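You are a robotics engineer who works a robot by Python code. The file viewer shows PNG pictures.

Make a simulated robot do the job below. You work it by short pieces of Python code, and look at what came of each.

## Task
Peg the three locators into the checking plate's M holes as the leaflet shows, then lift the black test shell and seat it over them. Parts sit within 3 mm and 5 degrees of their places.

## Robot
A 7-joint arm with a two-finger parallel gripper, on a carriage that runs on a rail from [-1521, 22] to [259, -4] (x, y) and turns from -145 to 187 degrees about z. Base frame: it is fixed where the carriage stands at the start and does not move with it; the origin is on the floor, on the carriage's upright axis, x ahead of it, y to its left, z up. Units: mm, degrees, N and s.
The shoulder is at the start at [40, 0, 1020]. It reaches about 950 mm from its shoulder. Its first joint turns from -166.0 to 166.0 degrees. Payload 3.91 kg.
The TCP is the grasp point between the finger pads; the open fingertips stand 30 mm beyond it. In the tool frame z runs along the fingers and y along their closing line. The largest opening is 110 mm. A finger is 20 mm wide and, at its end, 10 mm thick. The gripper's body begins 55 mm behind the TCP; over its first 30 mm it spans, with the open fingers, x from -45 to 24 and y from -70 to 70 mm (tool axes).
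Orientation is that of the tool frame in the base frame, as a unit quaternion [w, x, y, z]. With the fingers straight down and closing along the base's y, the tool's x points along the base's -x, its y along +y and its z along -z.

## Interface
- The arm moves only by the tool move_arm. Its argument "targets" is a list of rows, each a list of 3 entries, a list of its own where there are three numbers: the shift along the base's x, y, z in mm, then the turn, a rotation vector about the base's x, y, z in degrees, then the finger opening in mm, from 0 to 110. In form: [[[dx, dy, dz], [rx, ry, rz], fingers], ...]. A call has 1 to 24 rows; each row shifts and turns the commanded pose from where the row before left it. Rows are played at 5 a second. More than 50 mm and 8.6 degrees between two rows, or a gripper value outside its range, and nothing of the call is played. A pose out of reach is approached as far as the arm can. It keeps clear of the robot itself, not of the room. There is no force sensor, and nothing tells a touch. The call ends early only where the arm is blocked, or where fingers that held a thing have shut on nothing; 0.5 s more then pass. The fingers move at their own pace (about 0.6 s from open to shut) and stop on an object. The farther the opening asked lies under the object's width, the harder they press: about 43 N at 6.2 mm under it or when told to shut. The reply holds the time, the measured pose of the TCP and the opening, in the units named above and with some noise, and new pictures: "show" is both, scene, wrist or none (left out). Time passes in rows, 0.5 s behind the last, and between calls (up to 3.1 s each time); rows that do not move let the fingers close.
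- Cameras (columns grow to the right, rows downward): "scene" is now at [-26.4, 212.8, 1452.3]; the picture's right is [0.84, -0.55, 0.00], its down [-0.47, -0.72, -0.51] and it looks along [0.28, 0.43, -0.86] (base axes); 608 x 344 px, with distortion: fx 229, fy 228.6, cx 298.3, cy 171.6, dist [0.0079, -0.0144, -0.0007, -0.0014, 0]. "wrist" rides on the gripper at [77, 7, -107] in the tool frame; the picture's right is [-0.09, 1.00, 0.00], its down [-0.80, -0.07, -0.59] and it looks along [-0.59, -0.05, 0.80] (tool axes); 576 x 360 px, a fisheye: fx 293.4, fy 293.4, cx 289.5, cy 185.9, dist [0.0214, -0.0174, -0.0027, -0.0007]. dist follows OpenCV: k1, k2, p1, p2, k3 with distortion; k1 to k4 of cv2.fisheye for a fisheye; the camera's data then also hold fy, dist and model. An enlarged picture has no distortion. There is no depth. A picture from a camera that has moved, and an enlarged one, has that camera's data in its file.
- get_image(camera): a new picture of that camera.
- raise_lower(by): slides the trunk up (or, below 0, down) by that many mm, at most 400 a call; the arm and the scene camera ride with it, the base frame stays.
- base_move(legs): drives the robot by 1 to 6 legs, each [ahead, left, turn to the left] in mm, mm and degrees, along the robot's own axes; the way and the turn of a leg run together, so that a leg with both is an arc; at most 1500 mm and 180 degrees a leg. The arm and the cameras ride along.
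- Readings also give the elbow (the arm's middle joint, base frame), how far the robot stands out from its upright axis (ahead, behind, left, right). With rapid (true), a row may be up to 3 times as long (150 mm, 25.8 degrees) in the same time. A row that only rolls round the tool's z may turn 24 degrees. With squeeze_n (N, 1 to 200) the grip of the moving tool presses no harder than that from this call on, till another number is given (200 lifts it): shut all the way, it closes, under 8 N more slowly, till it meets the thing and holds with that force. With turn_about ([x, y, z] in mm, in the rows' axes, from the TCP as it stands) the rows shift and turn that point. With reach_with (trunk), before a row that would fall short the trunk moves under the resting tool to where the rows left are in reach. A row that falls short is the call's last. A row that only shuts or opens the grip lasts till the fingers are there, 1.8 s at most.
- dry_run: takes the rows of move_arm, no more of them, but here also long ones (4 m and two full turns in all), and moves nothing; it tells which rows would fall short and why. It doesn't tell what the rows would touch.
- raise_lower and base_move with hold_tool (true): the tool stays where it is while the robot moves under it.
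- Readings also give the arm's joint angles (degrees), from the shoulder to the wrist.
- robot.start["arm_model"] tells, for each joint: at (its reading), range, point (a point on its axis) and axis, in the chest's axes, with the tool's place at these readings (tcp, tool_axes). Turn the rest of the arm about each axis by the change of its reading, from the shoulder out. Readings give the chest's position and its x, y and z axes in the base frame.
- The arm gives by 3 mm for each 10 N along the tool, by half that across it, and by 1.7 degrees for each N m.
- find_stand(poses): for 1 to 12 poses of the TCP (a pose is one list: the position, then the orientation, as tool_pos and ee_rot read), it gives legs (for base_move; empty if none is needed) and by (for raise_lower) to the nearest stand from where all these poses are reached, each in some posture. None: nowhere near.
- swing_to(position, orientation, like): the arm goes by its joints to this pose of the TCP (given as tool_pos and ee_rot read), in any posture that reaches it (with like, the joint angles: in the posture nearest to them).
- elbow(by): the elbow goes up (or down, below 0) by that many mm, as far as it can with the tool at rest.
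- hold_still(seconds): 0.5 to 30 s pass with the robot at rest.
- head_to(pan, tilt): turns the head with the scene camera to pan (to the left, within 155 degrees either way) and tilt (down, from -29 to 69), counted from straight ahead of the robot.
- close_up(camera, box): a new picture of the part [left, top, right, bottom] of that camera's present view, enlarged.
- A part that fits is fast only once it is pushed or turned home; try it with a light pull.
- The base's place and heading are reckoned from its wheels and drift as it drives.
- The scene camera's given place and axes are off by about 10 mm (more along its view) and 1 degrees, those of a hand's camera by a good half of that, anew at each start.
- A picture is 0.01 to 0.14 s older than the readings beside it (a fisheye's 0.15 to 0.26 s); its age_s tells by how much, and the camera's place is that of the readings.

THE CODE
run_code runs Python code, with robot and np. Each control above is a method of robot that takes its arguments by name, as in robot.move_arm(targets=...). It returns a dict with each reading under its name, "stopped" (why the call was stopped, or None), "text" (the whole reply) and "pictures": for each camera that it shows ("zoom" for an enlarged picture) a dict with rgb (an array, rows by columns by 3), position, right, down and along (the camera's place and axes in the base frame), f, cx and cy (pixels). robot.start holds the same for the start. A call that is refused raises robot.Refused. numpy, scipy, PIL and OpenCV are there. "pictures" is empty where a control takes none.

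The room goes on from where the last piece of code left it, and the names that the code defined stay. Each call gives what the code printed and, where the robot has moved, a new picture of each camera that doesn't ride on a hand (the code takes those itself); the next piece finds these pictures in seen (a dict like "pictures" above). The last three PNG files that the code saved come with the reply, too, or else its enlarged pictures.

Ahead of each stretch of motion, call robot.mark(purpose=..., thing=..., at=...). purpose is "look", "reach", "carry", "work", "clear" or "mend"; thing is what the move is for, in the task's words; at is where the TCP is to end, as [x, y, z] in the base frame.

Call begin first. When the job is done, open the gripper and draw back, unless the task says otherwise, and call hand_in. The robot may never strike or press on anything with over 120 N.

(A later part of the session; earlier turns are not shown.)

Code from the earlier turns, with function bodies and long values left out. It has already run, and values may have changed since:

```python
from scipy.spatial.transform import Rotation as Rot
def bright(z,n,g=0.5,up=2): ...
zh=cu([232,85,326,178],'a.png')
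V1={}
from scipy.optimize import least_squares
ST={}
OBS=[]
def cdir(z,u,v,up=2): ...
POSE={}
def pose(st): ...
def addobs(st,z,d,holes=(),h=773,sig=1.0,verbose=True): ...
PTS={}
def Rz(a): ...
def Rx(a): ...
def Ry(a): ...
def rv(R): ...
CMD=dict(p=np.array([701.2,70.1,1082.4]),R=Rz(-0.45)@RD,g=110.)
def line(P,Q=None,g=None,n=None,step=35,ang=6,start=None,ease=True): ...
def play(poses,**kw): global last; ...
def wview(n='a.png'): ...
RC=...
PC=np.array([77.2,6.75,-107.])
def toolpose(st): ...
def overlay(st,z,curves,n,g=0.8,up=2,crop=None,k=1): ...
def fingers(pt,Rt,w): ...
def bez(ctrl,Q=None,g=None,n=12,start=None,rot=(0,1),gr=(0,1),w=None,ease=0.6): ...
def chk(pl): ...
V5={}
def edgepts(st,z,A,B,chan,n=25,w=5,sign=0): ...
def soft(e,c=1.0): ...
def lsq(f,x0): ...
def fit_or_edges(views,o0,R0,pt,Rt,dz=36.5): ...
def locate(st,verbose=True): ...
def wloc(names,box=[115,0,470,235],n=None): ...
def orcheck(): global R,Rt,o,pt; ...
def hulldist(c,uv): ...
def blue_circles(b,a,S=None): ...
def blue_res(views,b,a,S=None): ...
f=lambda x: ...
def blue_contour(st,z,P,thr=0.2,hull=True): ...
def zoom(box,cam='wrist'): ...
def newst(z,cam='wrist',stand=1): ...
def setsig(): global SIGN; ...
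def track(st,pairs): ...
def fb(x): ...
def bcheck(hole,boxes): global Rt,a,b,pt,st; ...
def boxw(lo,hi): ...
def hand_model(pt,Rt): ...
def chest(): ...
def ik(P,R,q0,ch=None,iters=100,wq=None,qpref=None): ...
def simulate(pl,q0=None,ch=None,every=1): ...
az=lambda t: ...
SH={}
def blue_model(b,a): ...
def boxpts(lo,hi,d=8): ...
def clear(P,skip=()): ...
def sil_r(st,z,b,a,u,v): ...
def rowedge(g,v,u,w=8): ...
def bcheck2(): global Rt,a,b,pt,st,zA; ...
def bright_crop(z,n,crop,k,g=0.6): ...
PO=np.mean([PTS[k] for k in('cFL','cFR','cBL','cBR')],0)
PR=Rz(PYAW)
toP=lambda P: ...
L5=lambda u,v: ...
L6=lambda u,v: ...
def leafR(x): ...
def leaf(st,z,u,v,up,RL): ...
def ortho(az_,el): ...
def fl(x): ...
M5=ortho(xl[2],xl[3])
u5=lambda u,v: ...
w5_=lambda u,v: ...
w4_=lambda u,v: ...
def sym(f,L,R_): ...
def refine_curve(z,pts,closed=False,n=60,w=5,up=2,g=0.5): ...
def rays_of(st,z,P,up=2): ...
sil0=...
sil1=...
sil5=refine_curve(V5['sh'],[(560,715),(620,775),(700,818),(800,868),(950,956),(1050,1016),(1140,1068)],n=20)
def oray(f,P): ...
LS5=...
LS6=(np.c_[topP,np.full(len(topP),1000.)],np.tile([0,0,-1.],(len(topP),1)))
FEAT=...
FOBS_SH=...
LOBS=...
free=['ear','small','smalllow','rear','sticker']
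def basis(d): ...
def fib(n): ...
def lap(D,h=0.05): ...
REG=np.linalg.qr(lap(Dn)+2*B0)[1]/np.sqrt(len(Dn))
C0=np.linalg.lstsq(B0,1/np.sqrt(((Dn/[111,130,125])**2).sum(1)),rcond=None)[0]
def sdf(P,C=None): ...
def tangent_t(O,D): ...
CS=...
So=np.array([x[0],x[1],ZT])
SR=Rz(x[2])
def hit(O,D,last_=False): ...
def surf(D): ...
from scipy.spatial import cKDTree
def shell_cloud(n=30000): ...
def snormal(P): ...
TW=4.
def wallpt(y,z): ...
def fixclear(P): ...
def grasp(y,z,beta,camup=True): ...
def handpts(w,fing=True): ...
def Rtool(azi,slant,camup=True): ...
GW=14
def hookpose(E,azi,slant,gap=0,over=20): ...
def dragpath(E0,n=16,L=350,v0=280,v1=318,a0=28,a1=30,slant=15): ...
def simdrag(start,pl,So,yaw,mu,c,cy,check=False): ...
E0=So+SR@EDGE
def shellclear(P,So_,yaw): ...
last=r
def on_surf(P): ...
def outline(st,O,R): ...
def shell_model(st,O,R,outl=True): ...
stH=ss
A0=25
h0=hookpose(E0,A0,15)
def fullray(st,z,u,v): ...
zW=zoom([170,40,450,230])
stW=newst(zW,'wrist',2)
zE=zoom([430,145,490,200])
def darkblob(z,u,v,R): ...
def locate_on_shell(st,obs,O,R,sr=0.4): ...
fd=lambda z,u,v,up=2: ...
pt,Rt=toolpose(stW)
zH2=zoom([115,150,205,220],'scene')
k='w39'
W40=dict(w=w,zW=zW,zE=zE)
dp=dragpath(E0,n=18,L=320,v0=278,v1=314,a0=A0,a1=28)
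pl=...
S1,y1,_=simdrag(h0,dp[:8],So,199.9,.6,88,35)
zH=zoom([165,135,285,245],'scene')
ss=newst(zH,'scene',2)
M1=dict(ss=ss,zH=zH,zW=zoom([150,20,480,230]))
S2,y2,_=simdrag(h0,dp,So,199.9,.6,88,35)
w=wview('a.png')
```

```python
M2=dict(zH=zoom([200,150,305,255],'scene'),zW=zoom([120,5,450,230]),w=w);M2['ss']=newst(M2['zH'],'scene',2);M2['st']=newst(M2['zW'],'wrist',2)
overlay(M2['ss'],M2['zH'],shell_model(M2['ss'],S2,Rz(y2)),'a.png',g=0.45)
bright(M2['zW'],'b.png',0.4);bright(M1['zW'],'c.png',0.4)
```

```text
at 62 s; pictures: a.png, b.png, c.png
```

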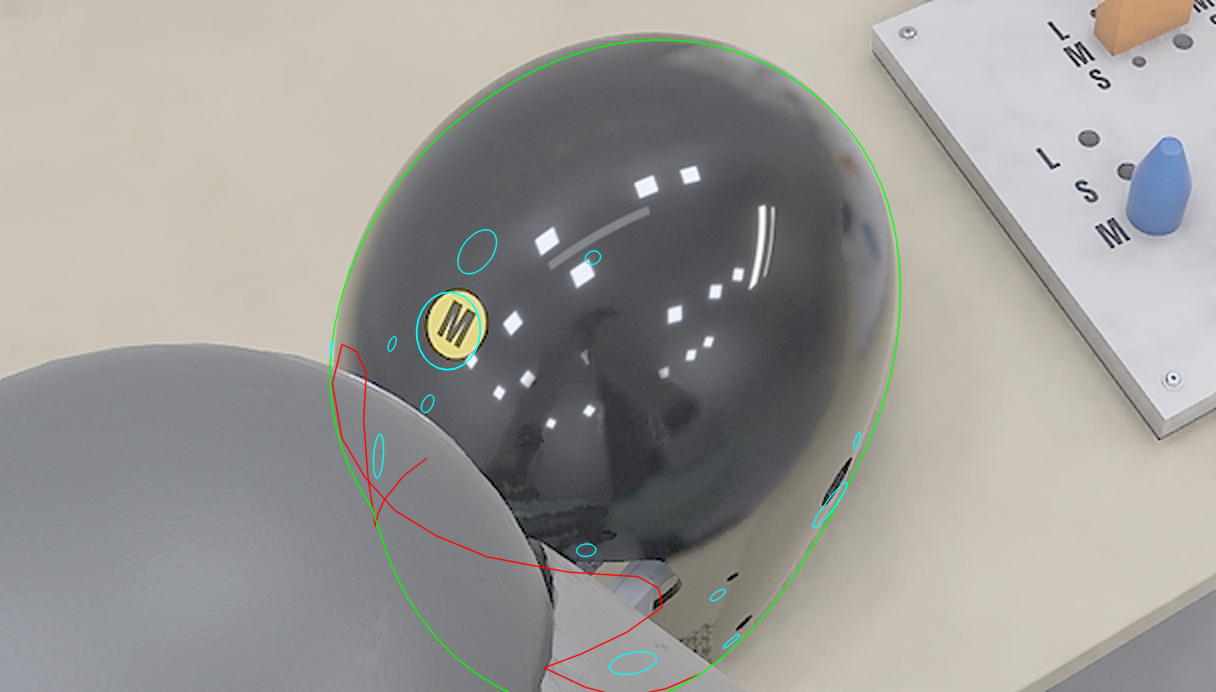

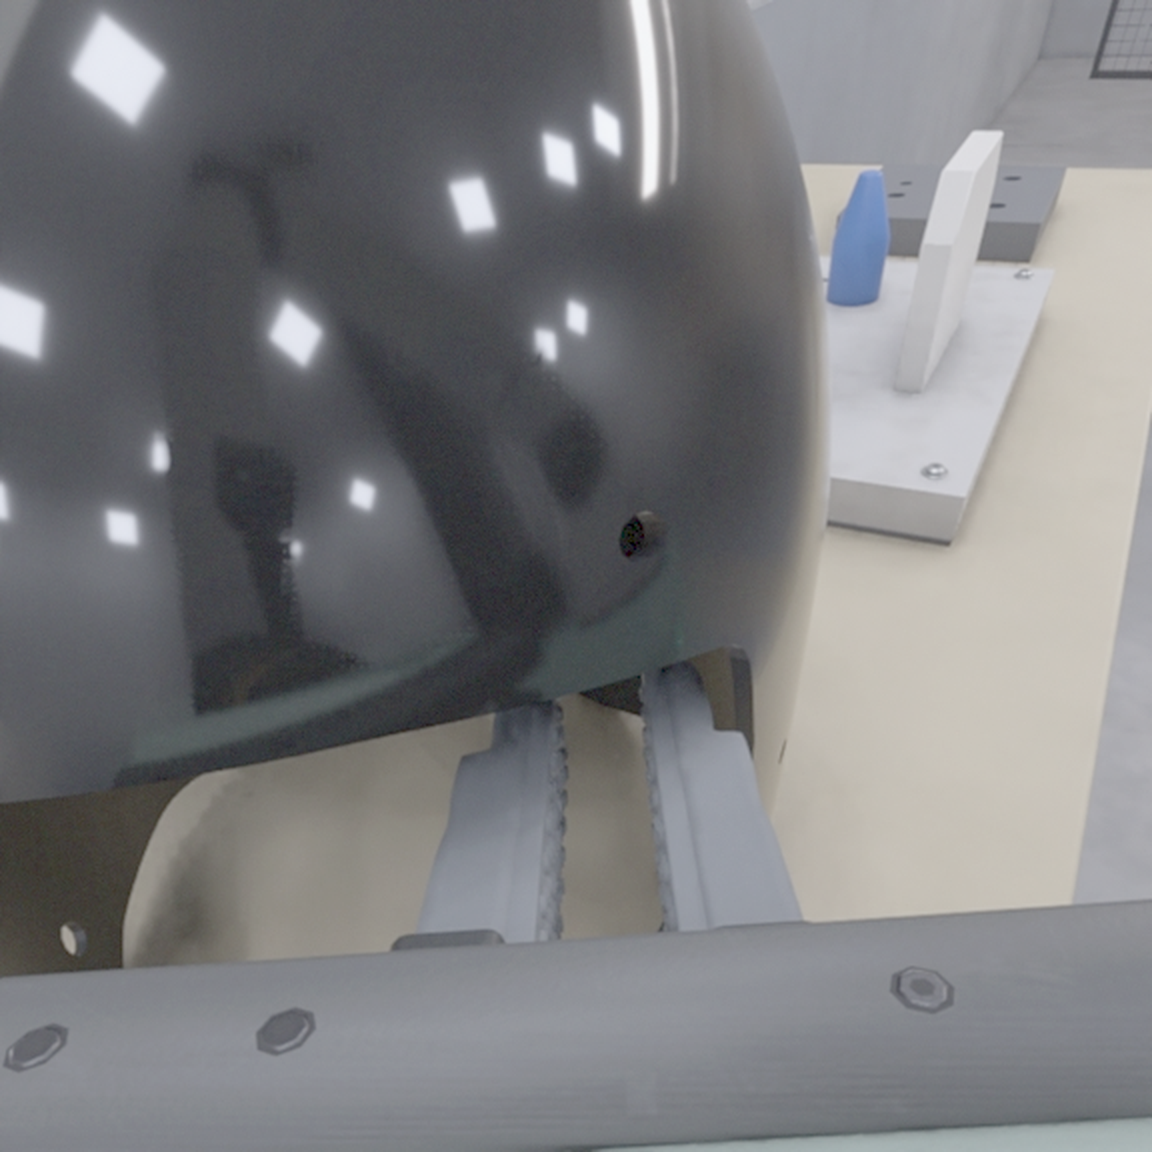

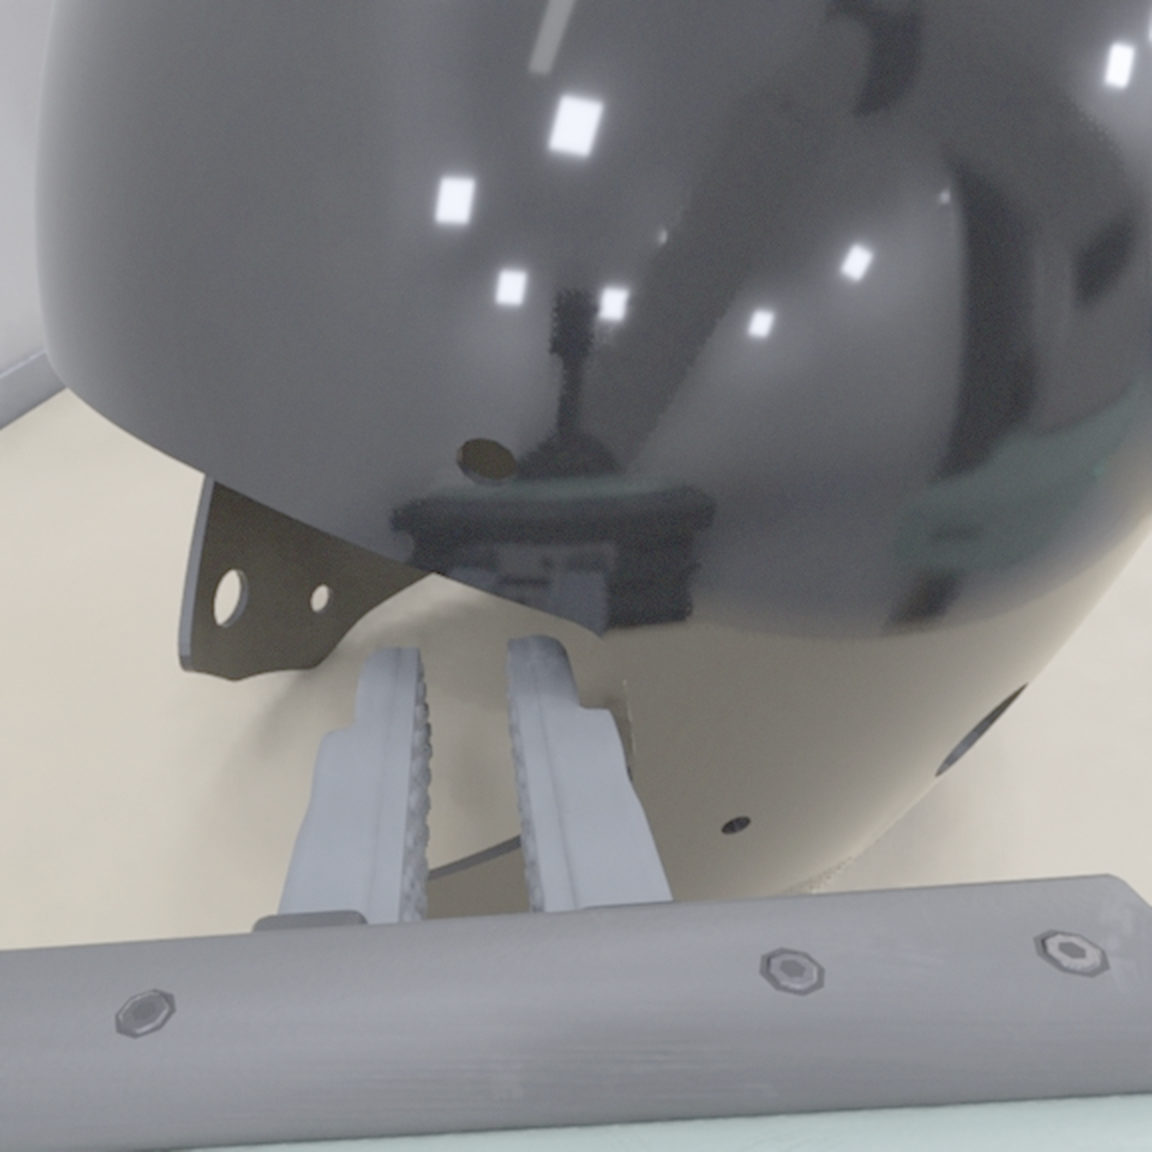

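```python
zW40=W40['zW']
FO_=[(0,s_,k,sg,cdir(z_,*uv)) for s_,z_,k,sg,uv in FOBS_SH]
def addf(ep,s_,z_,L): FO_.extend((ep,s_,k,sg,cdir(z_,u,v)) for k,sg,u,v in L)
addf(0,'w40',zW40,[('browhole',1,536,190),('small',1,744,688),('tip',1,438,636),('tip',-1,460,394)]);addf(0,'w40',W40['zE'],[('ear',1,530.5,594)])
addf(0,'w39',SH['w39'],[('rear',1,805,468),('ear',1,919,745)])
addf(1,M1['ss'],M1['zH'],[('sticker',0,501,159),('ear',1,705,540),('smalllow',1,607,564),('small',1,571,511),('cheekhole',1,524,503),('browhole',1,468,379)])
addf(1,M1['st'],M1['zW'],[('browhole',1,487,463),('small',1,736,825),('ear',1,982,730),('cheekhole',-1,226,597),('smalllow',-1,318,598),('tip',-1,179,660),('low',-1,233,679)])
addf(2,M2['ss'],M2['zH'],[('sticker',0,456,324),('ear',1,836,482),('small',1,732,577),('smalllow',1,743,623)])
addf(2,M2['st'],M2['zW'],[('browhole',1,643,536),('small',1,783,750),('smalllow',-1,69,938),('browcorner',1,744,650)])
addobs(M2['st'],M2['zW'],dict(cFL=(966,498),cFR=(1053,270),aFR=(1066,168),tFL=(949,545)))
SI=[(0,'s0',cdir(zh,*sil0.T)),(0,'s1',cdir(V1['shell'],*sil1.T)),(0,'w5',cdir(V5['sh'],*sil5.T))]
def addsil(ep,s_,z_,pts,n=15,w=6): SI.append((ep,s_,cdir(z_,*refine_curve(z_,pts,n=n,w=w).T)))
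addsil(0,'w39',SH['w39'],[(400,293),(300,348),(200,436),(120,535),(60,650),(35,720)])
addsil(0,'w39',SH['w39'],[(1000,640),(970,745),(935,850),(897,962)],8)
addsil(0,'w40',zW40,[(369,5),(362,40),(359,80)],4)
addsil(1,M1['st'],M1['zW'],[(60,5),(43,80),(35,180),(38,280)],8)
addsil(1,M1['st'],M1['zW'],[(1145,520),(1090,605),(1040,670)],5)
addsil(2,M2['st'],M2['zW'],[(750,5),(785,100),(815,230),(828,350),(830,480),(815,600),(795,715)])
addsil(1,M1['ss'],M1['zH'],[(436,290),(460,190),(540,100),(640,55),(740,52),(860,95),(950,180),(992,290),(965,405),(880,497),(770,558),(660,580)],30,7)
addsil(2,M2['ss'],M2['zH'],[(332,340),(365,230),(440,128),(540,58),(650,32),(760,55),(850,135),(897,260),(890,380),(860,460)],30,7)
FK=list(FEAT);LEAF0={k:np.array(v,float) for k,v in FEAT.items() if k not in free}
EP={0:[190.9,654.3,199.9],1:[*S1[:2],y1],2:[*S2[:2],y2]};REST=np.array([779.,0,0]);SOFF={}
def epose(e,rest=None): rest=REST if rest is None else rest;return np.array([e[0],e[1],rest[0]]),Rz(e[2])@Rx(rest[1])@Ry(rest[2])
def shell_ba(iters=3):
    global CS,REST
    sts=sorted({o[1] for o in FO_}|{o[1] for o in SI});base={s_:pose(s_) for s_ in sts};ne=len(EP);nf=len(FK)
    sg=np.array([[1,1,1,.1,.1,.1] if s_[0]=='s' else ([.5,.5,.5,.15,.15,.15] if s_=='w5' else [2.5,2.5,2.5,.35,.35,.35]) for s_ in sts])
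    def un(x):
        E=x[:3*ne].reshape(-1,3);rest=x[3*ne:3*ne+3];i=3*ne+3;F=dict(zip(FK,x[i:i+3*nf].reshape(-1,3)));i+=3*nf;N=x[i:i+6*len(sts)].reshape(-1,6);C=x[i+6*len(sts):]
        RN=Rot.from_rotvec(np.radians(N[:,3:])).as_matrix()
        return E,rest,F,N,C,{s_:(base[s_][0]+N[j,:3],RN[j]@base[s_][1]) for j,s_ in enumerate(sts)},[epose(e,rest) for e in E]
    x=np.concatenate([np.ravel(list(EP.values())),REST,np.ravel([FEAT[k] for k in FK]),np.ravel([SOFF.get(s_,np.zeros(6)) for s_ in sts]),CS])
    wob=[o for o in OBS if o[0] in sts and ST[o[0]]['stand']==2]
    for it in range(iters):
        E,rest,F,N,CS,PS,EPs=un(x)
        TT=[tangent_t(np.tile((PS[s_][0]-EPs[ep][0])@EPs[ep][1],(len(D),1)),D@PS[s_][1].T@EPs[ep][1]) for ep,s_,D in SI];LP=np.concatenate([O+D*tangent_t(O,D)[:,None] for O,D in (LS5,LS6)])
        def f(x):
            E,rest,F,N,C,PS,EPs=un(x)
            A=np.array([EPs[ep][0]+EPs[ep][1]@(F[k]*[sg_ or 1,1,1])-PS[s_][0] for ep,s_,k,sg_,d in FO_]);B=np.array([PS[s_][1]@d/(1.5 if k in('tip','low','browcorner') else 0.5) for ep,s_,k,sg_,d in FO_])
            e=[soft(np.cross(A,B).ravel(),2)]
            e+=[np.cross(PTS[o[1]]-PS[o[0]][0],PS[o[0]][1]@o[2])/0.8 for o in wob]
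            e+=[(M5@F[k]-uv)/1.0 for k,uv in LOBS]+[[F['sticker'][0]/0.3]]+[(F[k]-v)/[.7,1.2,1.8] for k,v in LEAF0.items()]
            W=np.concatenate([(PS[s_][0]+(D@PS[s_][1].T)*t[:,None]-EPs[ep][0])@EPs[ep][1] for (ep,s_,D),t in zip(SI,TT)])
            e+=[sdf(np.array(list(F.values())),C)*2,soft(sdf(W,C))*0.7,soft(sdf(LP,C))*0.5,REG@(C-C0)*0.03,(N/sg).ravel(),(rest-[779,0,0])/[3,1.5,0.5]]
            return np.concatenate(e)
        s=least_squares(lambda y:f(y-100+x),np.full(len(x),100.),method='lm',max_nfev=4*(len(x)+1));x=s.x-100+x
    E,REST,F,N,CS,PS,EPs=un(x)
    for i in EP: EP[i]=E[i]
    FEAT.update(F);SOFF.update(zip(sts,N));print(E,REST);print({k:v.round(1).tolist() for k,v in F.items()})
    for s_ in sts: print(s_,SOFF[s_])
    r_=np.linalg.norm(s.fun[:3*len(FO_)].reshape(-1,3),axis=1);print([(FO_[i][1],FO_[i][2],r_[i].round(1)) for i in np.argsort(-r_)[:6]])
    return PS
import time;t0=time.time();PS=shell_ba(2);print(time.time()-t0)
```

```text
[[191.36 654.52 199.8 ]
 [212.12 583.86 239.04]
 [221.2  492.24 296.13]] [778.25   0.28  -0.1 ]
{'browhole': [71.7, -73.5, 155.6], 'browcorner': [85.3, -64.6, 131.4], 'cheekhole': [80.1, -77.4, 53.0], 'tip': [52.6, -101.4, 56.5], 'low': [77.1, -85.9, 24.7], 'ear': [110.2, 20.9, 77.8], 'small': [99.6, -41.3, 84.8], 'smalllow': [98.4, -39.7, 23.9], 'rear': [87.1, 68.5, 35.3], 'sticker': [0.0, -56.6, 220.8]}
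s0 [ 0.1   0.15  0.49  0.04 -0.04 -0.  ]
s1 [ 0.12  0.4   0.01  0.04 -0.01 -0.01]
s43 [ 0.32 -0.07  0.41 -0.   -0.01 -0.01]
s45 [ 0.39 -0.21 -0.01 -0.01 -0.05 -0.03]
w39 [ 0.37 -1.56 -1.06 -0.19  0.1   0.06]
w40 [-2.43 -4.29 -0.99  0.55  0.36 -0.64]
w44 [-2.01  0.47 -1.41  0.06 -0.27 -0.06]
w46 [-2.06 -1.15 -0.25  0.01 -0.08 -0.03]
w5 [ 0.03  0.1  -0.03  0.   -0.   -0.04]
[('w40', 'ear', np.float64(1.5)), ('w40', 'browhole', np.float64(1.4)), ('w44', 'tip', np.float64(1.1)), ('s43', 'ear', np.float64(1.0)), ('s45', 'ear', np.float64(1.0)), ('s43', 'cheekhole', np.float64(0.9))]
2.678555488586426
at 62 s; pictures: none, as the robot has not moved
```

```python
def edge_from(ep,s_,z_,pts):
    O,R=epose(EP[ep]);D=cdir(z_,*np.array(pts,float).T)@PS[s_][1].T@R;return hit(np.tile((PS[s_][0]-O)@R,(len(D),1)),D).round(1).tolist()
print('w40',edge_from(0,'w40',zW40,[(366,125),(400,185),(450,245),(504,301),(560,353),(595,390),(618,440),(630,500),(637,560),(625,593),(530,628),(480,631)]))
print('w44',edge_from(1,'w44',M1['zW'],[(68,388),(130,433),(205,473),(300,519),(432,573),(510,601),(603,637),(626,685),(635,760),(520,848),(430,882)]))
print('w46',edge_from(2,'w46',M2['zW'],[(5,802),(200,776),(350,745),(495,712),(580,693),(680,662),(744,650),(752,700),(753,750)]))
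print('inner edge',[(sdf(np.array(p)),p) for p in [edge_from(2,'w46',M2['zW'],[(734,700)])[0]]])
```

```text
w40 [[21.1, -104.5, 148.8], [44.1, -96.6, 147.0], [59.5, -87.9, 143.5], [70.7, -79.4, 139.6], [79.1, -71.2, 135.4], [83.4, -66.2, 131.7], [86.5, -62.8, 125.2], [88.6, -60.9, 116.0], [89.2, -59.5, 104.8], [88.1, -61.2, 97.1], [75.8, -78.4, 79.0], [65.4, -89.4, 69.4]]
w44 [[-1.7, -106.0, 152.5], [21.4, -103.5, 152.3], [37.8, -98.7, 150.7], [52.2, -91.8, 147.1], [68.1, -81.0, 141.6], [76.2, -73.9, 138.0], [85.0, -64.4, 132.2], [87.8, -61.8, 123.5], [89.4, -59.6, 106.8], [78.0, -75.4, 83.2], [65.4, -89.6, 69.6]]
w46 [[6.7, -105.7, 152.3], [25.2, -102.6, 151.0], [39.5, -98.2, 149.6], [53.8, -90.9, 146.1], [63.1, -85.3, 143.1], [75.9, -74.4, 137.7], [86.2, -63.3, 129.8], [88.5, -60.8, 117.3], [89.8, -59.0, 103.6]]
inner edge [(np.float64(-0.14949501088676698), [84.8, -65.7, 122.2])]
at 62 s; pictures: none, as the robot has not moved
```

```python
ZE=[-10,0,11,24,38,56.5,69.5,81,97,105,116,125,131.5,139,143,147,150,152,153];YE=[-50,-55,-70,-86,-95,-102,-89.5,-77,-61.2,-59.5,-60.8,-62.5,-65,-77,-85,-93,-99,-106,-200]
SP,SD=shell_cloud(60000);SPI=SP-TW*snormal(SP);SALL=np.vstack([SP,SPI]);STREE=cKDTree(SALL);NEAR=SALL[(SALL[:,0]>50)&(SALL[:,1]<20)&(SALL[:,2]<135)]
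from scipy.optimize import linprog
def settle(P,Q):
    for it in range(2):
        L=(NEAR-P)@Q;L=L[(np.abs(L[:,0])<10)&(L[:,2]<30)&(L[:,2]>-55)&(np.abs(L[:,1])<25)];o1=np.ones(len(L))
        r=linprog([0,0,0,1],A_ub=np.vstack([np.c_[-L[:,0],-L[:,2],-o1,-o1],np.c_[L[:,0],L[:,2],o1,-o1]]),b_ub=np.r_[-L[:,1],L[:,1]],bounds=[(None,None)]*4).x
        a_=np.linalg.lstsq(np.c_[L[:,0],L[:,2],o1,L[:,2]**2],L[:,1],rcond=None)[0]
        n=np.array([-a_[0],1,-r[1]]);n/=np.linalg.norm(n);P=P+Q[:,1]*r[2];Q=Q@Rot.from_rotvec(np.cross([0,1,0],n)).as_matrix()
    return P,Q,2*r[3],30-L[:,2].min()
PARTS=dict(body=boxpts([-24,-62,-100],[24,62,-55],4),box=boxpts([-45,-18,-97],[-24,18,-60],4),cam=boxpts([-14,-14,-29],[14,14,0],4)@RC.T+PC,fing=np.concatenate([boxpts([-10,9,-55],[10,24,10],3),boxpts([-10,9,10],[10,19,30],3)])*[1,-1,1])
res=[]
for y in (-52,-48,-44,-40,-36):
 for z in (74,78,82,86,90,94):
  for beta in (14,18,22,26,30):
    P,Q,h,sag,c=grasp(y,z,beta)
    if h<21 or h>34: continue
    P,Q,gap,ov=settle(P,Q);ds={k:round(STREE.query(PARTS[k]@Q.T+P)[0].min()) for k in('body','box','cam')}
    if min(ds.values())<4: continue
    fx={k:fixclear(PARTS[k]@Q.T+P)[:2] for k in('body','box','fing')}
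    if fx['fing'][0]>=4 and fx['box'][1]>=1: print(y,z,beta,'gap %.1f overlap %.0f'%(gap,ov),ds,'white',fx['body'][1],fx['box'][1],'blue',fx['fing'][0])
```

```text
-44 86 22 gap 6.9 overlap 52 {'body': 4, 'box': 14, 'cam': 34} white 7 1 blue 16
-44 90 18 gap 6.5 overlap 48 {'body': 6, 'box': 14, 'cam': 39} white 5 1 blue 20
-40 82 22 gap 8.3 overlap 63 {'body': 9, 'box': 4, 'cam': 28} white 4 1 blue 14
-40 86 22 gap 7.6 overlap 58 {'body': 4, 'box': 9, 'cam': 32} white 8 3 blue 18
-40 90 18 gap 7.0 overlap 54 {'body': 6, 'box': 9, 'cam': 37} white 7 2 blue 22
-40 94 14 gap 6.7 overlap 52 {'body': 8, 'box': 8, 'cam': 41} white 5 1 blue 26
-36 86 22 gap 8.2 overlap 63 {'body': 4, 'box': 5, 'cam': 31} white 9 6 blue 19
-36 90 18 gap 7.7 overlap 60 {'body': 6, 'box': 5, 'cam': 35} white 8 5 blue 23
-36 94 14 gap 7.2 overlap 57 {'body': 8, 'box': 4, 'cam': 39} white 7 4 blue 27
at 62 s; pictures: none, as the robot has not moved
```

```python
Pg_,Qg_,h,sag,c=grasp(-40,87.5,20);Pg_,Qg_,gap,ov=settle(Pg_,Qg_);print(Pg_,Qg_.round(3).tolist(),gap,ov)
def fine(w): return np.concatenate([PARTS['body'],PARTS['box'],PARTS['cam']]),np.concatenate([b_*[1,sg,1] for sg in(1,-1) for b_ in (boxpts([-10,w/2,-55],[10,w/2+15,10],3),boxpts([-10,w/2,10],[10,w/2+10,30],3))])
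def sclear(P,Q,w,O,R): return tuple(round(STREE.query((X@Q.T+P-O)@R)[0].min()) for X in fine(w))
O2,R2=epose(EP[2]);POSE['w46']=PS['w46'];pt,Rt=toolpose('w46');print(pt-CMD['p'],rv(Rt@CMD['R'].T));POSE.pop('w46');CMD['p']=pt
hd=Qg_[:,2]*[1,1,0];hd/=np.linalg.norm(hd)
def appr(d): return Pg_-hd*d+np.array([0,0,np.interp(d,[0,20,70],[0,1,20])])+Qg_[:,1]*np.interp(d,[0,20,70],[0,0,-1])
print([(d,sclear(appr(d),Qg_,30,np.zeros(3),np.eye(3))) for d in range(0,80,8)])
Ppre=O2+R2@appr(68);Qw=R2@Qg_
pl=bez([CMD['p']-CMD['R'][:,2]*25-CMD['R'][:,1]*8,CMD['p']-CMD['R'][:,2]*52-CMD['R'][:,1]*3,Ppre],Qw,30,n=7,rot=(0.2,1),gr=(0.55,1),ease=0.4);chk(pl)
print(sclear(CMD['p'],CMD['R'],14,O2,R2),[sclear(P,Q,g,O2,R2) for P,Q,g in pl],Ppre)
```

```text
[ 94.93 -42.08  88.89] [[0.138, 0.915, 0.38], [0.313, -0.404, 0.859], [0.94, -0.0, -0.342]] 7.466733604936511 57.22531981730165
[2.11 4.95 1.61] [ 0.3   0.19 -0.4 ]
[(0, (6, 11)), (8, (6, 11)), (16, (8, 10)), (24, (9, 10)), (32, (8, 10)), (40, (8, 10)), (48, (8, 10)), (56, (8, 11)), (64, (10, 12)), (72, (17, 16))]
7 max step 8.9 max turn 5.3
(18, 3) [(23, 6), (28, 6), (31, 9), (33, 16), (33, 22), (22, 18), (13, 14)] [156.68 386.69 885.99]
at 62 s; pictures: none, as the robot has not moved
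```

```python
robot.mark(purpose='reach',thing='black test shell',at=(O2+R2@Pg_).round(1).tolist())
play(pl)
w=wview('a.png')
M3=dict(zW=zoom([130,10,440,230]),zH=zoom([200,150,305,262],'scene'));M3['st']=newst(M3['zW'],'wrist',2);M3['ss']=newst(M3['zH'],'scene',2)
EDG=np.array([[0,-106,152.3],[22,-103.5,151],[39,-98.3,149.8],[53,-91.3,146.5],[68,-81,141.5],[77,-73.5,137.5],[85.3,-64.6,131.4],[88.5,-60.8,117],[89.4,-59.5,105],[88.1,-61.2,97],[77,-77,81],[65.4,-89.5,69.5],[52.6,-101.4,56.5],[66,-95,38],[77.1,-86,24.7],[86,-70,11],[90,-55,0]],float)
overlay(M3['st'],M3['zW'],shell_model(M3['st'],O2,R2),'b.png',g=0.4)
overlay(M3['ss'],M3['zH'],shell_model(M3['ss'],O2,R2)+fingers(*toolpose(M3['st']),30),'c.png',g=0.45)
```

```text
t 64.6 stopped None | pos [159.0, 388.0, 885.7] err [ 2.32  1.31 -0.29] roterr [ 0.11  0.17 -0.07] grip 29.8 q [-89.0, 44.8, 8.7, 110.3, -50.6, 90.8, -15.9] chest [250.3, -3.9, 1019.7]
at 65 s; pictures: scene, a.png, b.png, c.png
```

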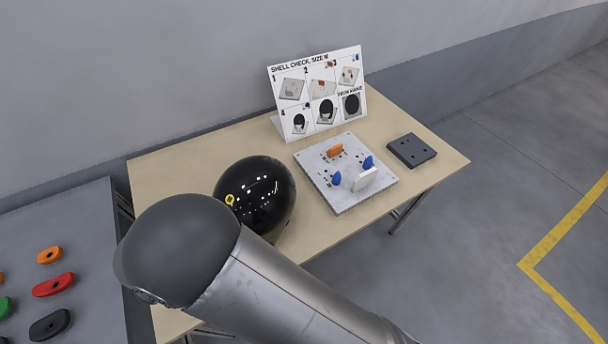

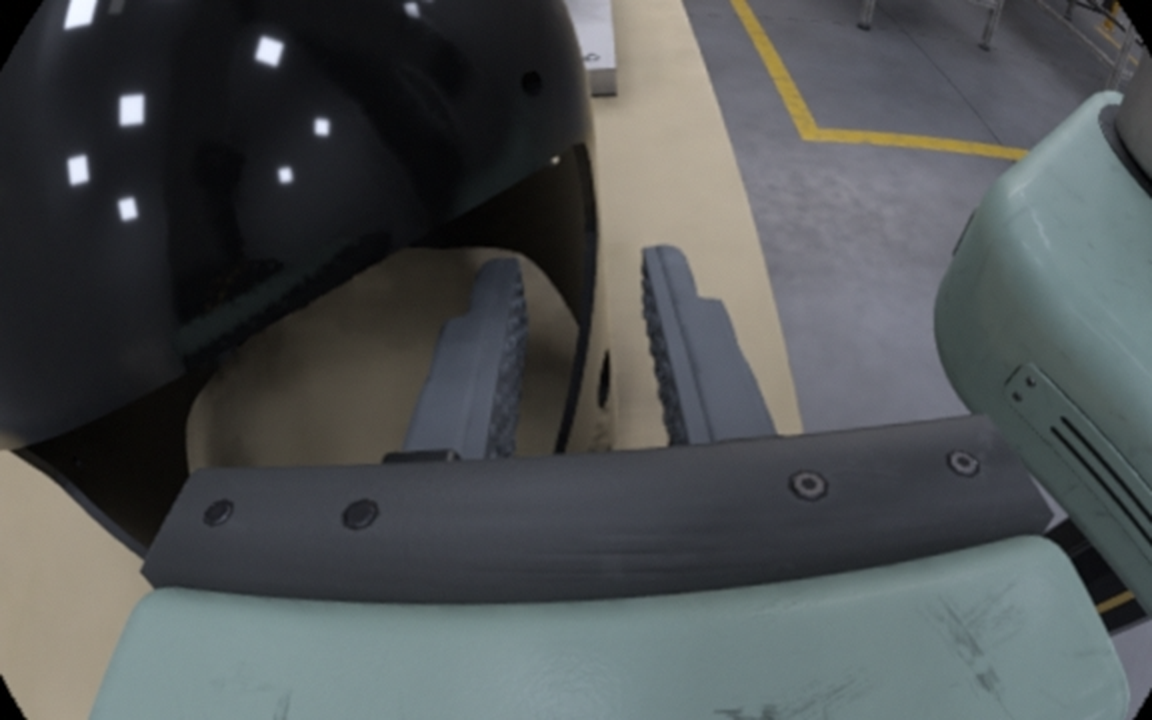

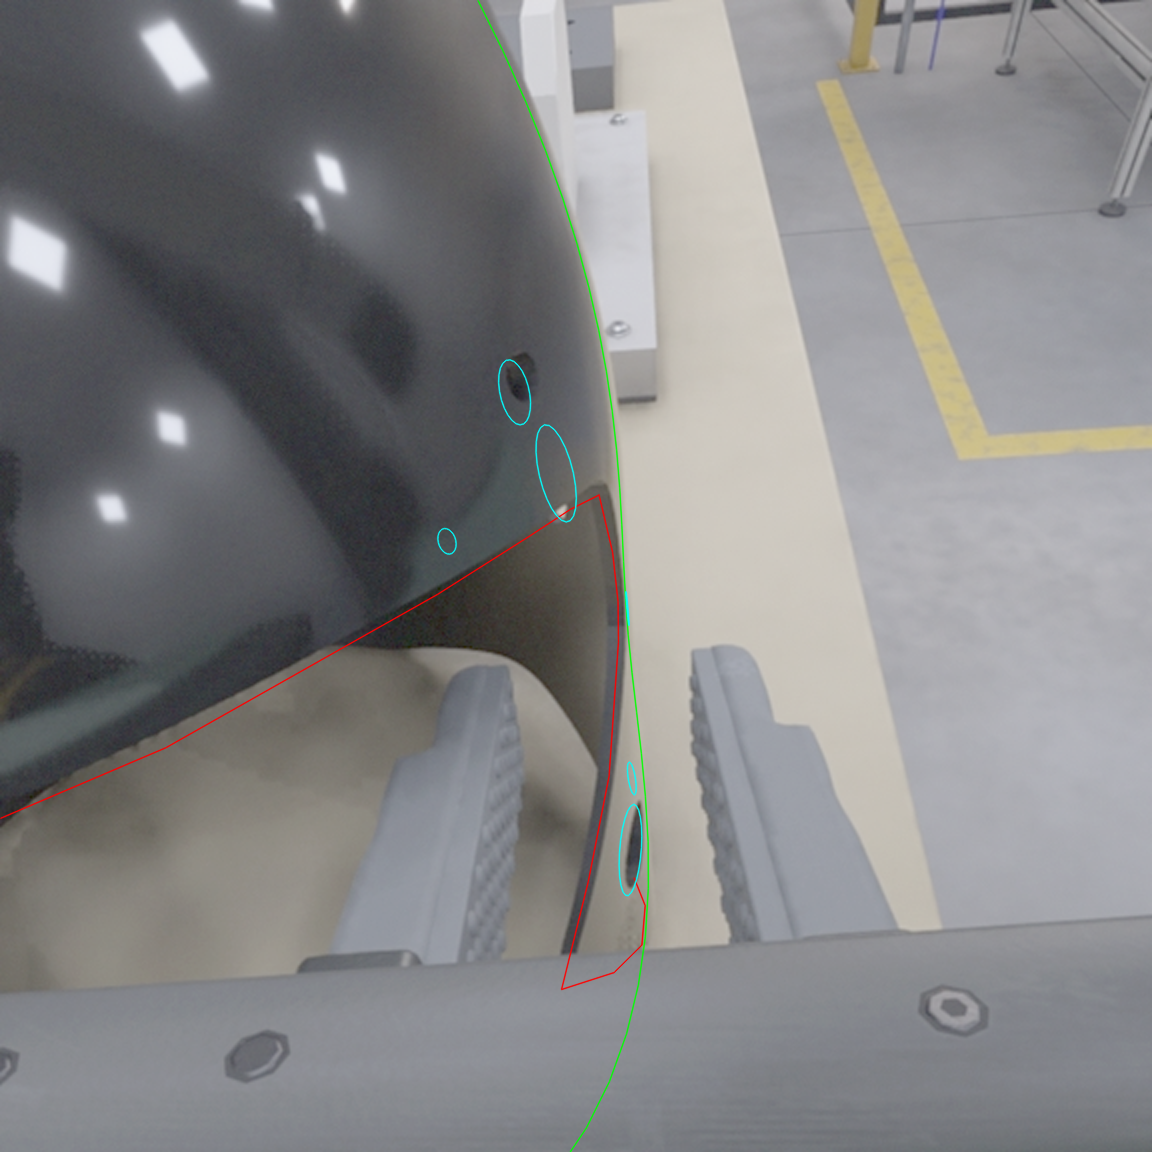

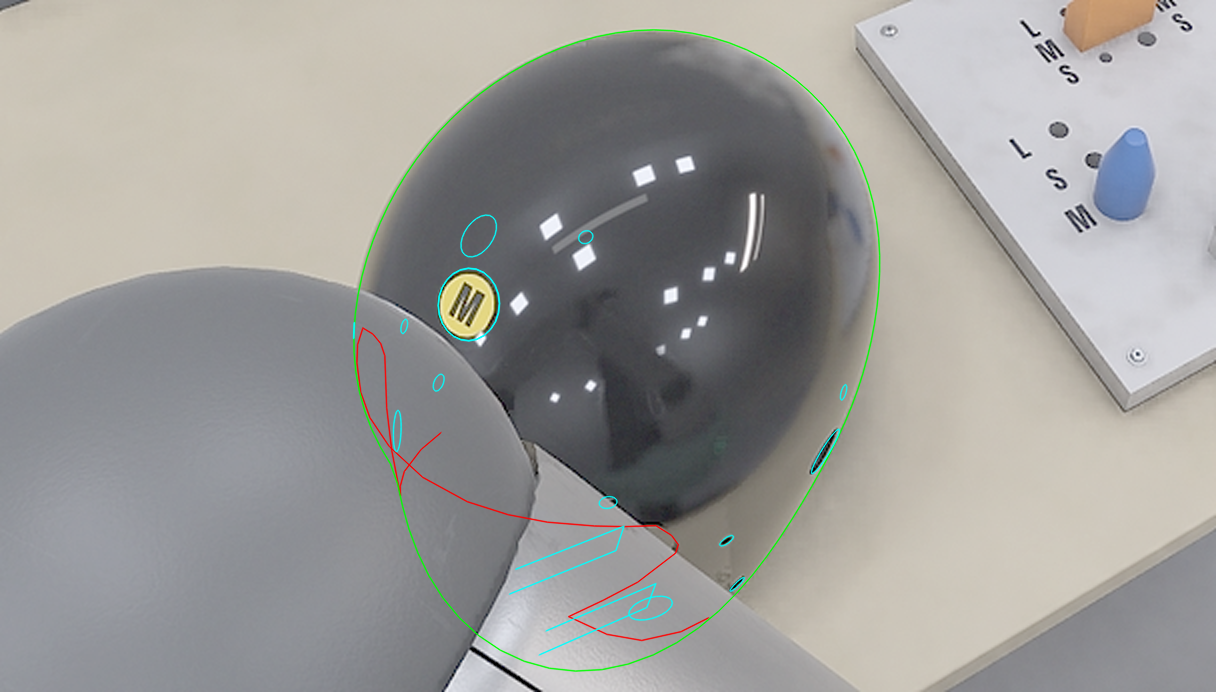

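```python
addf(2,M3['st'],M3['zW'],[('browhole',1,521,378),('browcorner',1,605,485),('cheekhole',1,634,846)])
addobs(M3['st'],M3['zW'],dict(cFL=(656,347),cFR=(645,111),tFL=(656,402)))
addsil(2,M3['st'],M3['zW'],[(483,5),(528,95),(570,200),(600,320),(620,450),(628,570)],15,8)
PS=shell_ba(1);O2,R2=epose(EP[2]);k=M3['st'];POSE[k]=PS[k];pt,Rt=toolpose(k);POSE.pop(k);print(pt-CMD['p'],rv(Rt@CMD['R'].T))
assert np.linalg.norm(pt-CMD['p'])<4
CMD['p']=pt;CMD['R']=Rt;Qw=R2@Qg_
play([(O2+R2@appr(d),Qw,30) for d in (58,42,26,12,3,0)])
w=wview('a.png')
M4=dict(zW=zoom([130,10,440,230]),zH=zoom([200,150,305,262],'scene'));M4['st']=newst(M4['zW'],'wrist',2);M4['ss']=newst(M4['zH'],'scene',2)
overlay(M4['st'],M4['zW'],shell_model(M4['st'],O2,R2),'b.png',g=0.4)
overlay(M4['ss'],M4['zH'],shell_model(M4['ss'],O2,R2)+fingers(CMD['p'],CMD['R'],30),'c.png',g=0.45)
```

```text
[[191.37 654.53 199.8 ]
 [212.09 583.85 239.03]
 [221.18 491.94 296.16]] [778.35   0.26  -0.1 ]
{'browhole': [71.8, -73.5, 155.6], 'browcorner': [85.3, -64.6, 131.4], 'cheekhole': [80.2, -77.4, 52.9], 'tip': [52.6, -101.5, 56.5], 'low': [77.1, -85.9, 24.7], 'ear': [110.2, 20.9, 77.8], 'small': [99.6, -41.3, 84.7], 'smalllow': [98.4, -39.7, 23.9], 'rear': [87.1, 68.5, 35.3], 'sticker': [0.0, -56.6, 220.8]}
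s0 [ 0.11  0.14  0.51  0.04 -0.05 -0.  ]
s1 [ 0.13  0.42 -0.    0.04 -0.01 -0.01]
s43 [ 0.32 -0.07  0.43 -0.   -0.01 -0.01]
s45 [ 0.41 -0.29 -0.04 -0.02 -0.05 -0.02]
w39 [ 0.39 -1.51 -1.02 -0.18  0.11  0.04]
w40 [-2.42 -4.33 -0.88  0.56  0.36 -0.64]
w44 [-2.    0.43 -1.29  0.07 -0.27 -0.06]
w46 [-1.93 -1.43 -0.18  0.02 -0.07 -0.  ]
w47 [-0.23  0.35 -1.22 -0.07 -0.05  0.06]
w5 [ 0.02  0.09 -0.02  0.01  0.01 -0.04]
[('w40', 'ear', np.float64(1.6)), ('w40', 'browhole', np.float64(1.5)), ('w44', 'tip', np.float64(1.1)), ('s43', 'cheekhole', np.float64(1.0)), ('s43', 'ear', np.float64(1.0)), ('s45', 'ear', np.float64(1.0))]
[ 1.81  1.42 -0.39] [-0.05  0.08 -0.08]
t 66.3 stopped None | pos [227.2, 388.1, 868.6] err [ 2.38 -0.05  1.39] roterr [ 0.12  0.06 -0.1 ] grip 29.8 q [-84.6, 44.2, 5.9, 118.0, -56.0, 83.5, -13.1] chest [250.3, -4.0, 1019.7]
at 66 s; pictures: scene, a.png, b.png, c.png
```

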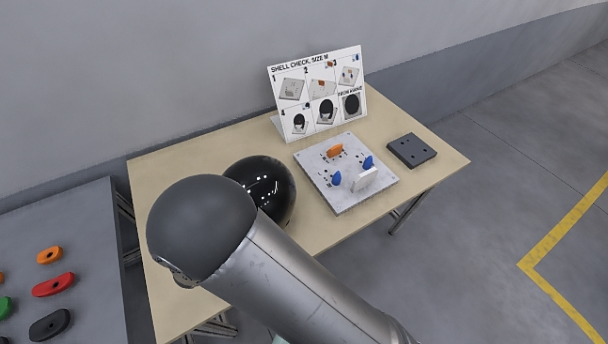

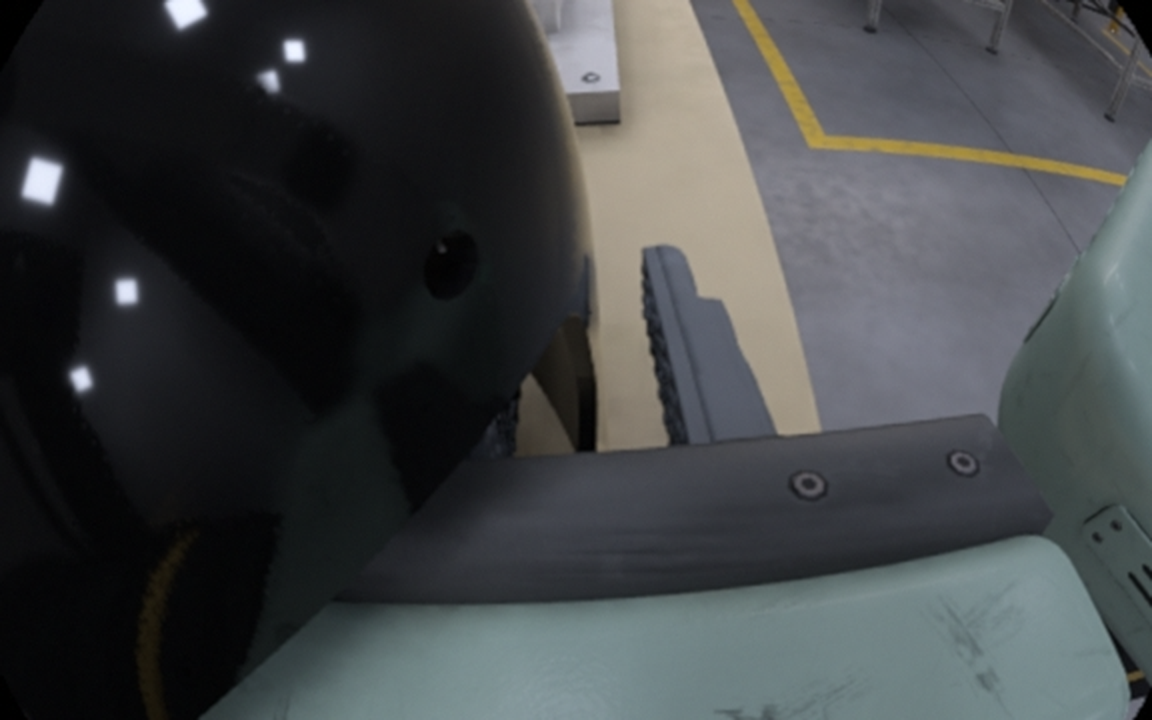

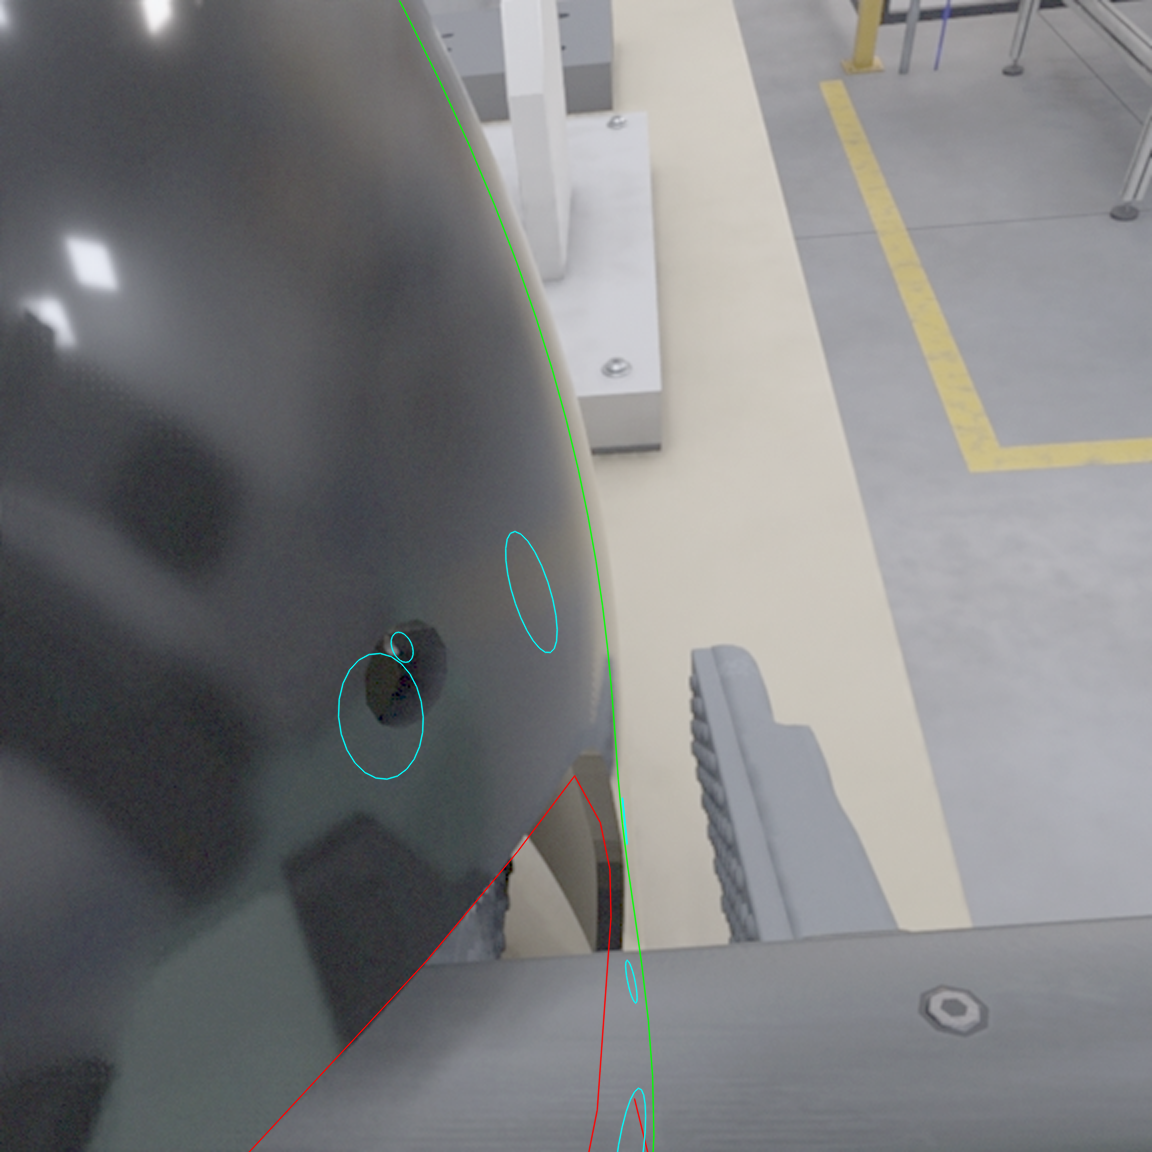

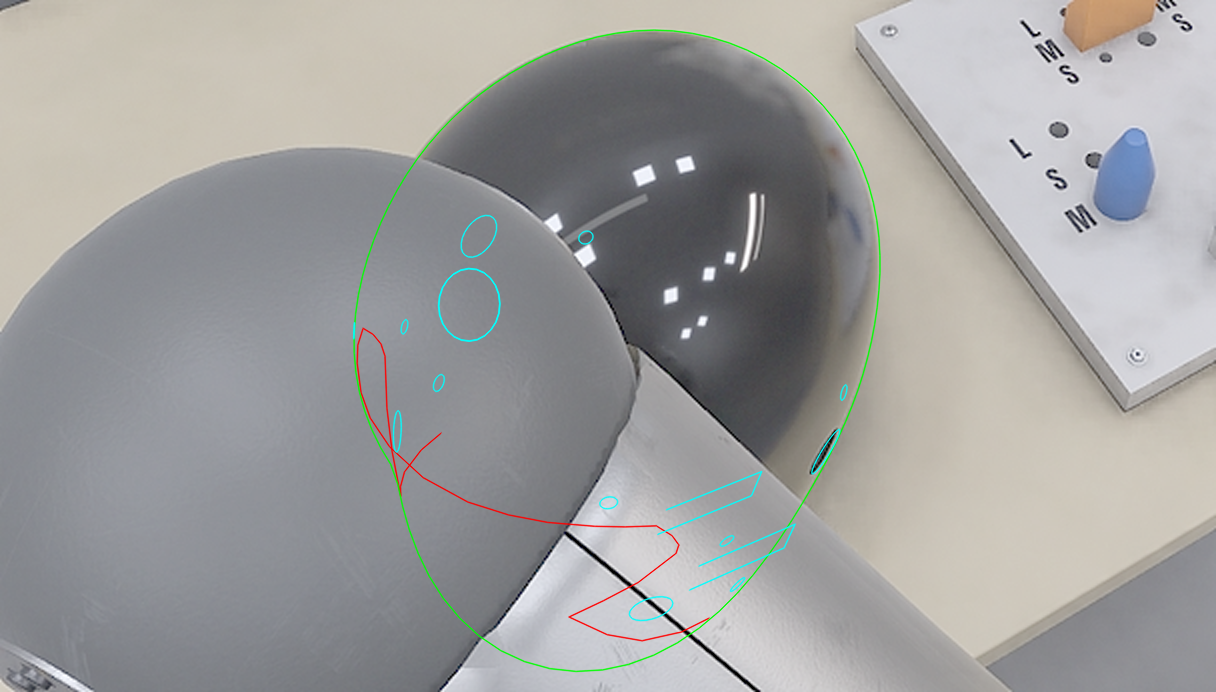

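```python
addf(2,M4['st'],M4['zW'],[('browhole',1,405,673),('browcorner',1,590,755)])
addobs(M4['st'],M4['zW'],dict(cFL=(661,389),cFR=(647,112),tFL=(661,449)))
addsil(2,M4['st'],M4['zW'],[(418,5),(482,122),(535,260),(578,400),(607,550),(621,700)],15,8)
PS=shell_ba(1);O2,R2=epose(EP[2]);k=M4['st'];POSE[k]=PS[k];pt,Rt=toolpose(k);POSE.pop(k);print(pt-CMD['p'],rv(Rt@CMD['R'].T),(pt-O2)@R2-Pg_)
assert np.linalg.norm(pt-CMD['p'])<3
SinT=((O2-pt)@Rt,Rt.T@R2)
play([(CMD['p'],CMD['R'],14),(CMD['p'],CMD['R'],0)])
z=zoom([130,10,440,230]);bright(z,'a.png',0.4,1);M5_=dict(zW=z)
robot.mark(purpose='carry',thing='black test shell',at=(PO+PR@Pg_).round(1).tolist())
assert 2<last['gripper_width']<12
play(line(CMD['p']+[0,0,35],n=4))
z=zoom([130,10,440,230]);bright(z,'b.png',0.4,1)
zH=zoom([200,140,305,252],'scene');ss=newst(zH,'scene',2);overlay(ss,zH,shell_model(ss,O2+[0,0,35],R2),'c.png',g=0.45)
```

```text
[[191.38 654.52 199.79]
 [212.11 583.87 239.03]
 [221.33 491.82 296.17]] [778.33   0.27  -0.09]
{'browhole': [71.9, -73.5, 155.7], 'browcorner': [85.3, -64.6, 131.3], 'cheekhole': [80.2, -77.4, 52.9], 'tip': [52.6, -101.5, 56.6], 'low': [77.1, -85.9, 24.7], 'ear': [110.2, 20.9, 77.8], 'small': [99.6, -41.3, 84.7], 'smalllow': [98.4, -39.7, 23.9], 'rear': [87.1, 68.5, 35.2], 'sticker': [0.0, -56.6, 220.8]}
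s0 [ 0.1   0.14  0.51  0.04 -0.05 -0.  ]
s1 [ 0.13  0.43 -0.02  0.04 -0.01 -0.01]
s43 [ 0.32 -0.07  0.42 -0.   -0.01 -0.01]
s45 [ 0.48 -0.34 -0.07 -0.03 -0.06 -0.03]
w39 [ 0.38 -1.5  -1.04 -0.19  0.11  0.04]
w40 [-2.41 -4.33 -0.91  0.56  0.36 -0.64]
w44 [-1.99  0.43 -1.33  0.08 -0.26 -0.06]
w46 [-1.74 -1.59 -0.24  0.03 -0.07  0.01]
w47 [-0.08  0.16 -1.23 -0.06 -0.04  0.07]
w49 [-1.9   0.92 -0.99 -0.08 -0.    0.09]
w5 [ 0.02  0.09 -0.02  0.01  0.   -0.04]
[('w40', 'ear', np.float64(1.6)), ('w40', 'browhole', np.float64(1.5)), ('w44', 'tip', np.float64(1.1)), ('s43', 'cheekhole', np.float64(1.0)), ('s43', 'ear', np.float64(1.0)), ('s45', 'ear', np.float64(1.0))]
[ 0.51 -0.55 -0.37] [-0.05  0.05 -0.08] [ 0.52  0.13 -0.32]
t 67.1 stopped None | pos [226.2, 387.9, 867.9] err [ 1.38 -0.25  0.69] roterr [ 0.38 -0.09 -0.06] grip 7.4 q [-84.6, 44.2, 5.8, 117.9, -56.2, 83.5, -12.9] chest [250.3, -4.1, 1019.8]
t 68.4 stopped None | pos [226.5, 387.6, 901.1] err [ 1.68 -0.55 -1.11] roterr [-0.45 -0.04 -0.09] grip 7.7 q [-84.1, 39.5, 6.4, 118.9, -55.3, 85.8, -16.8] chest [250.3, -3.7, 1019.7]
at 68 s; pictures: scene, a.png, b.png, c.png
```

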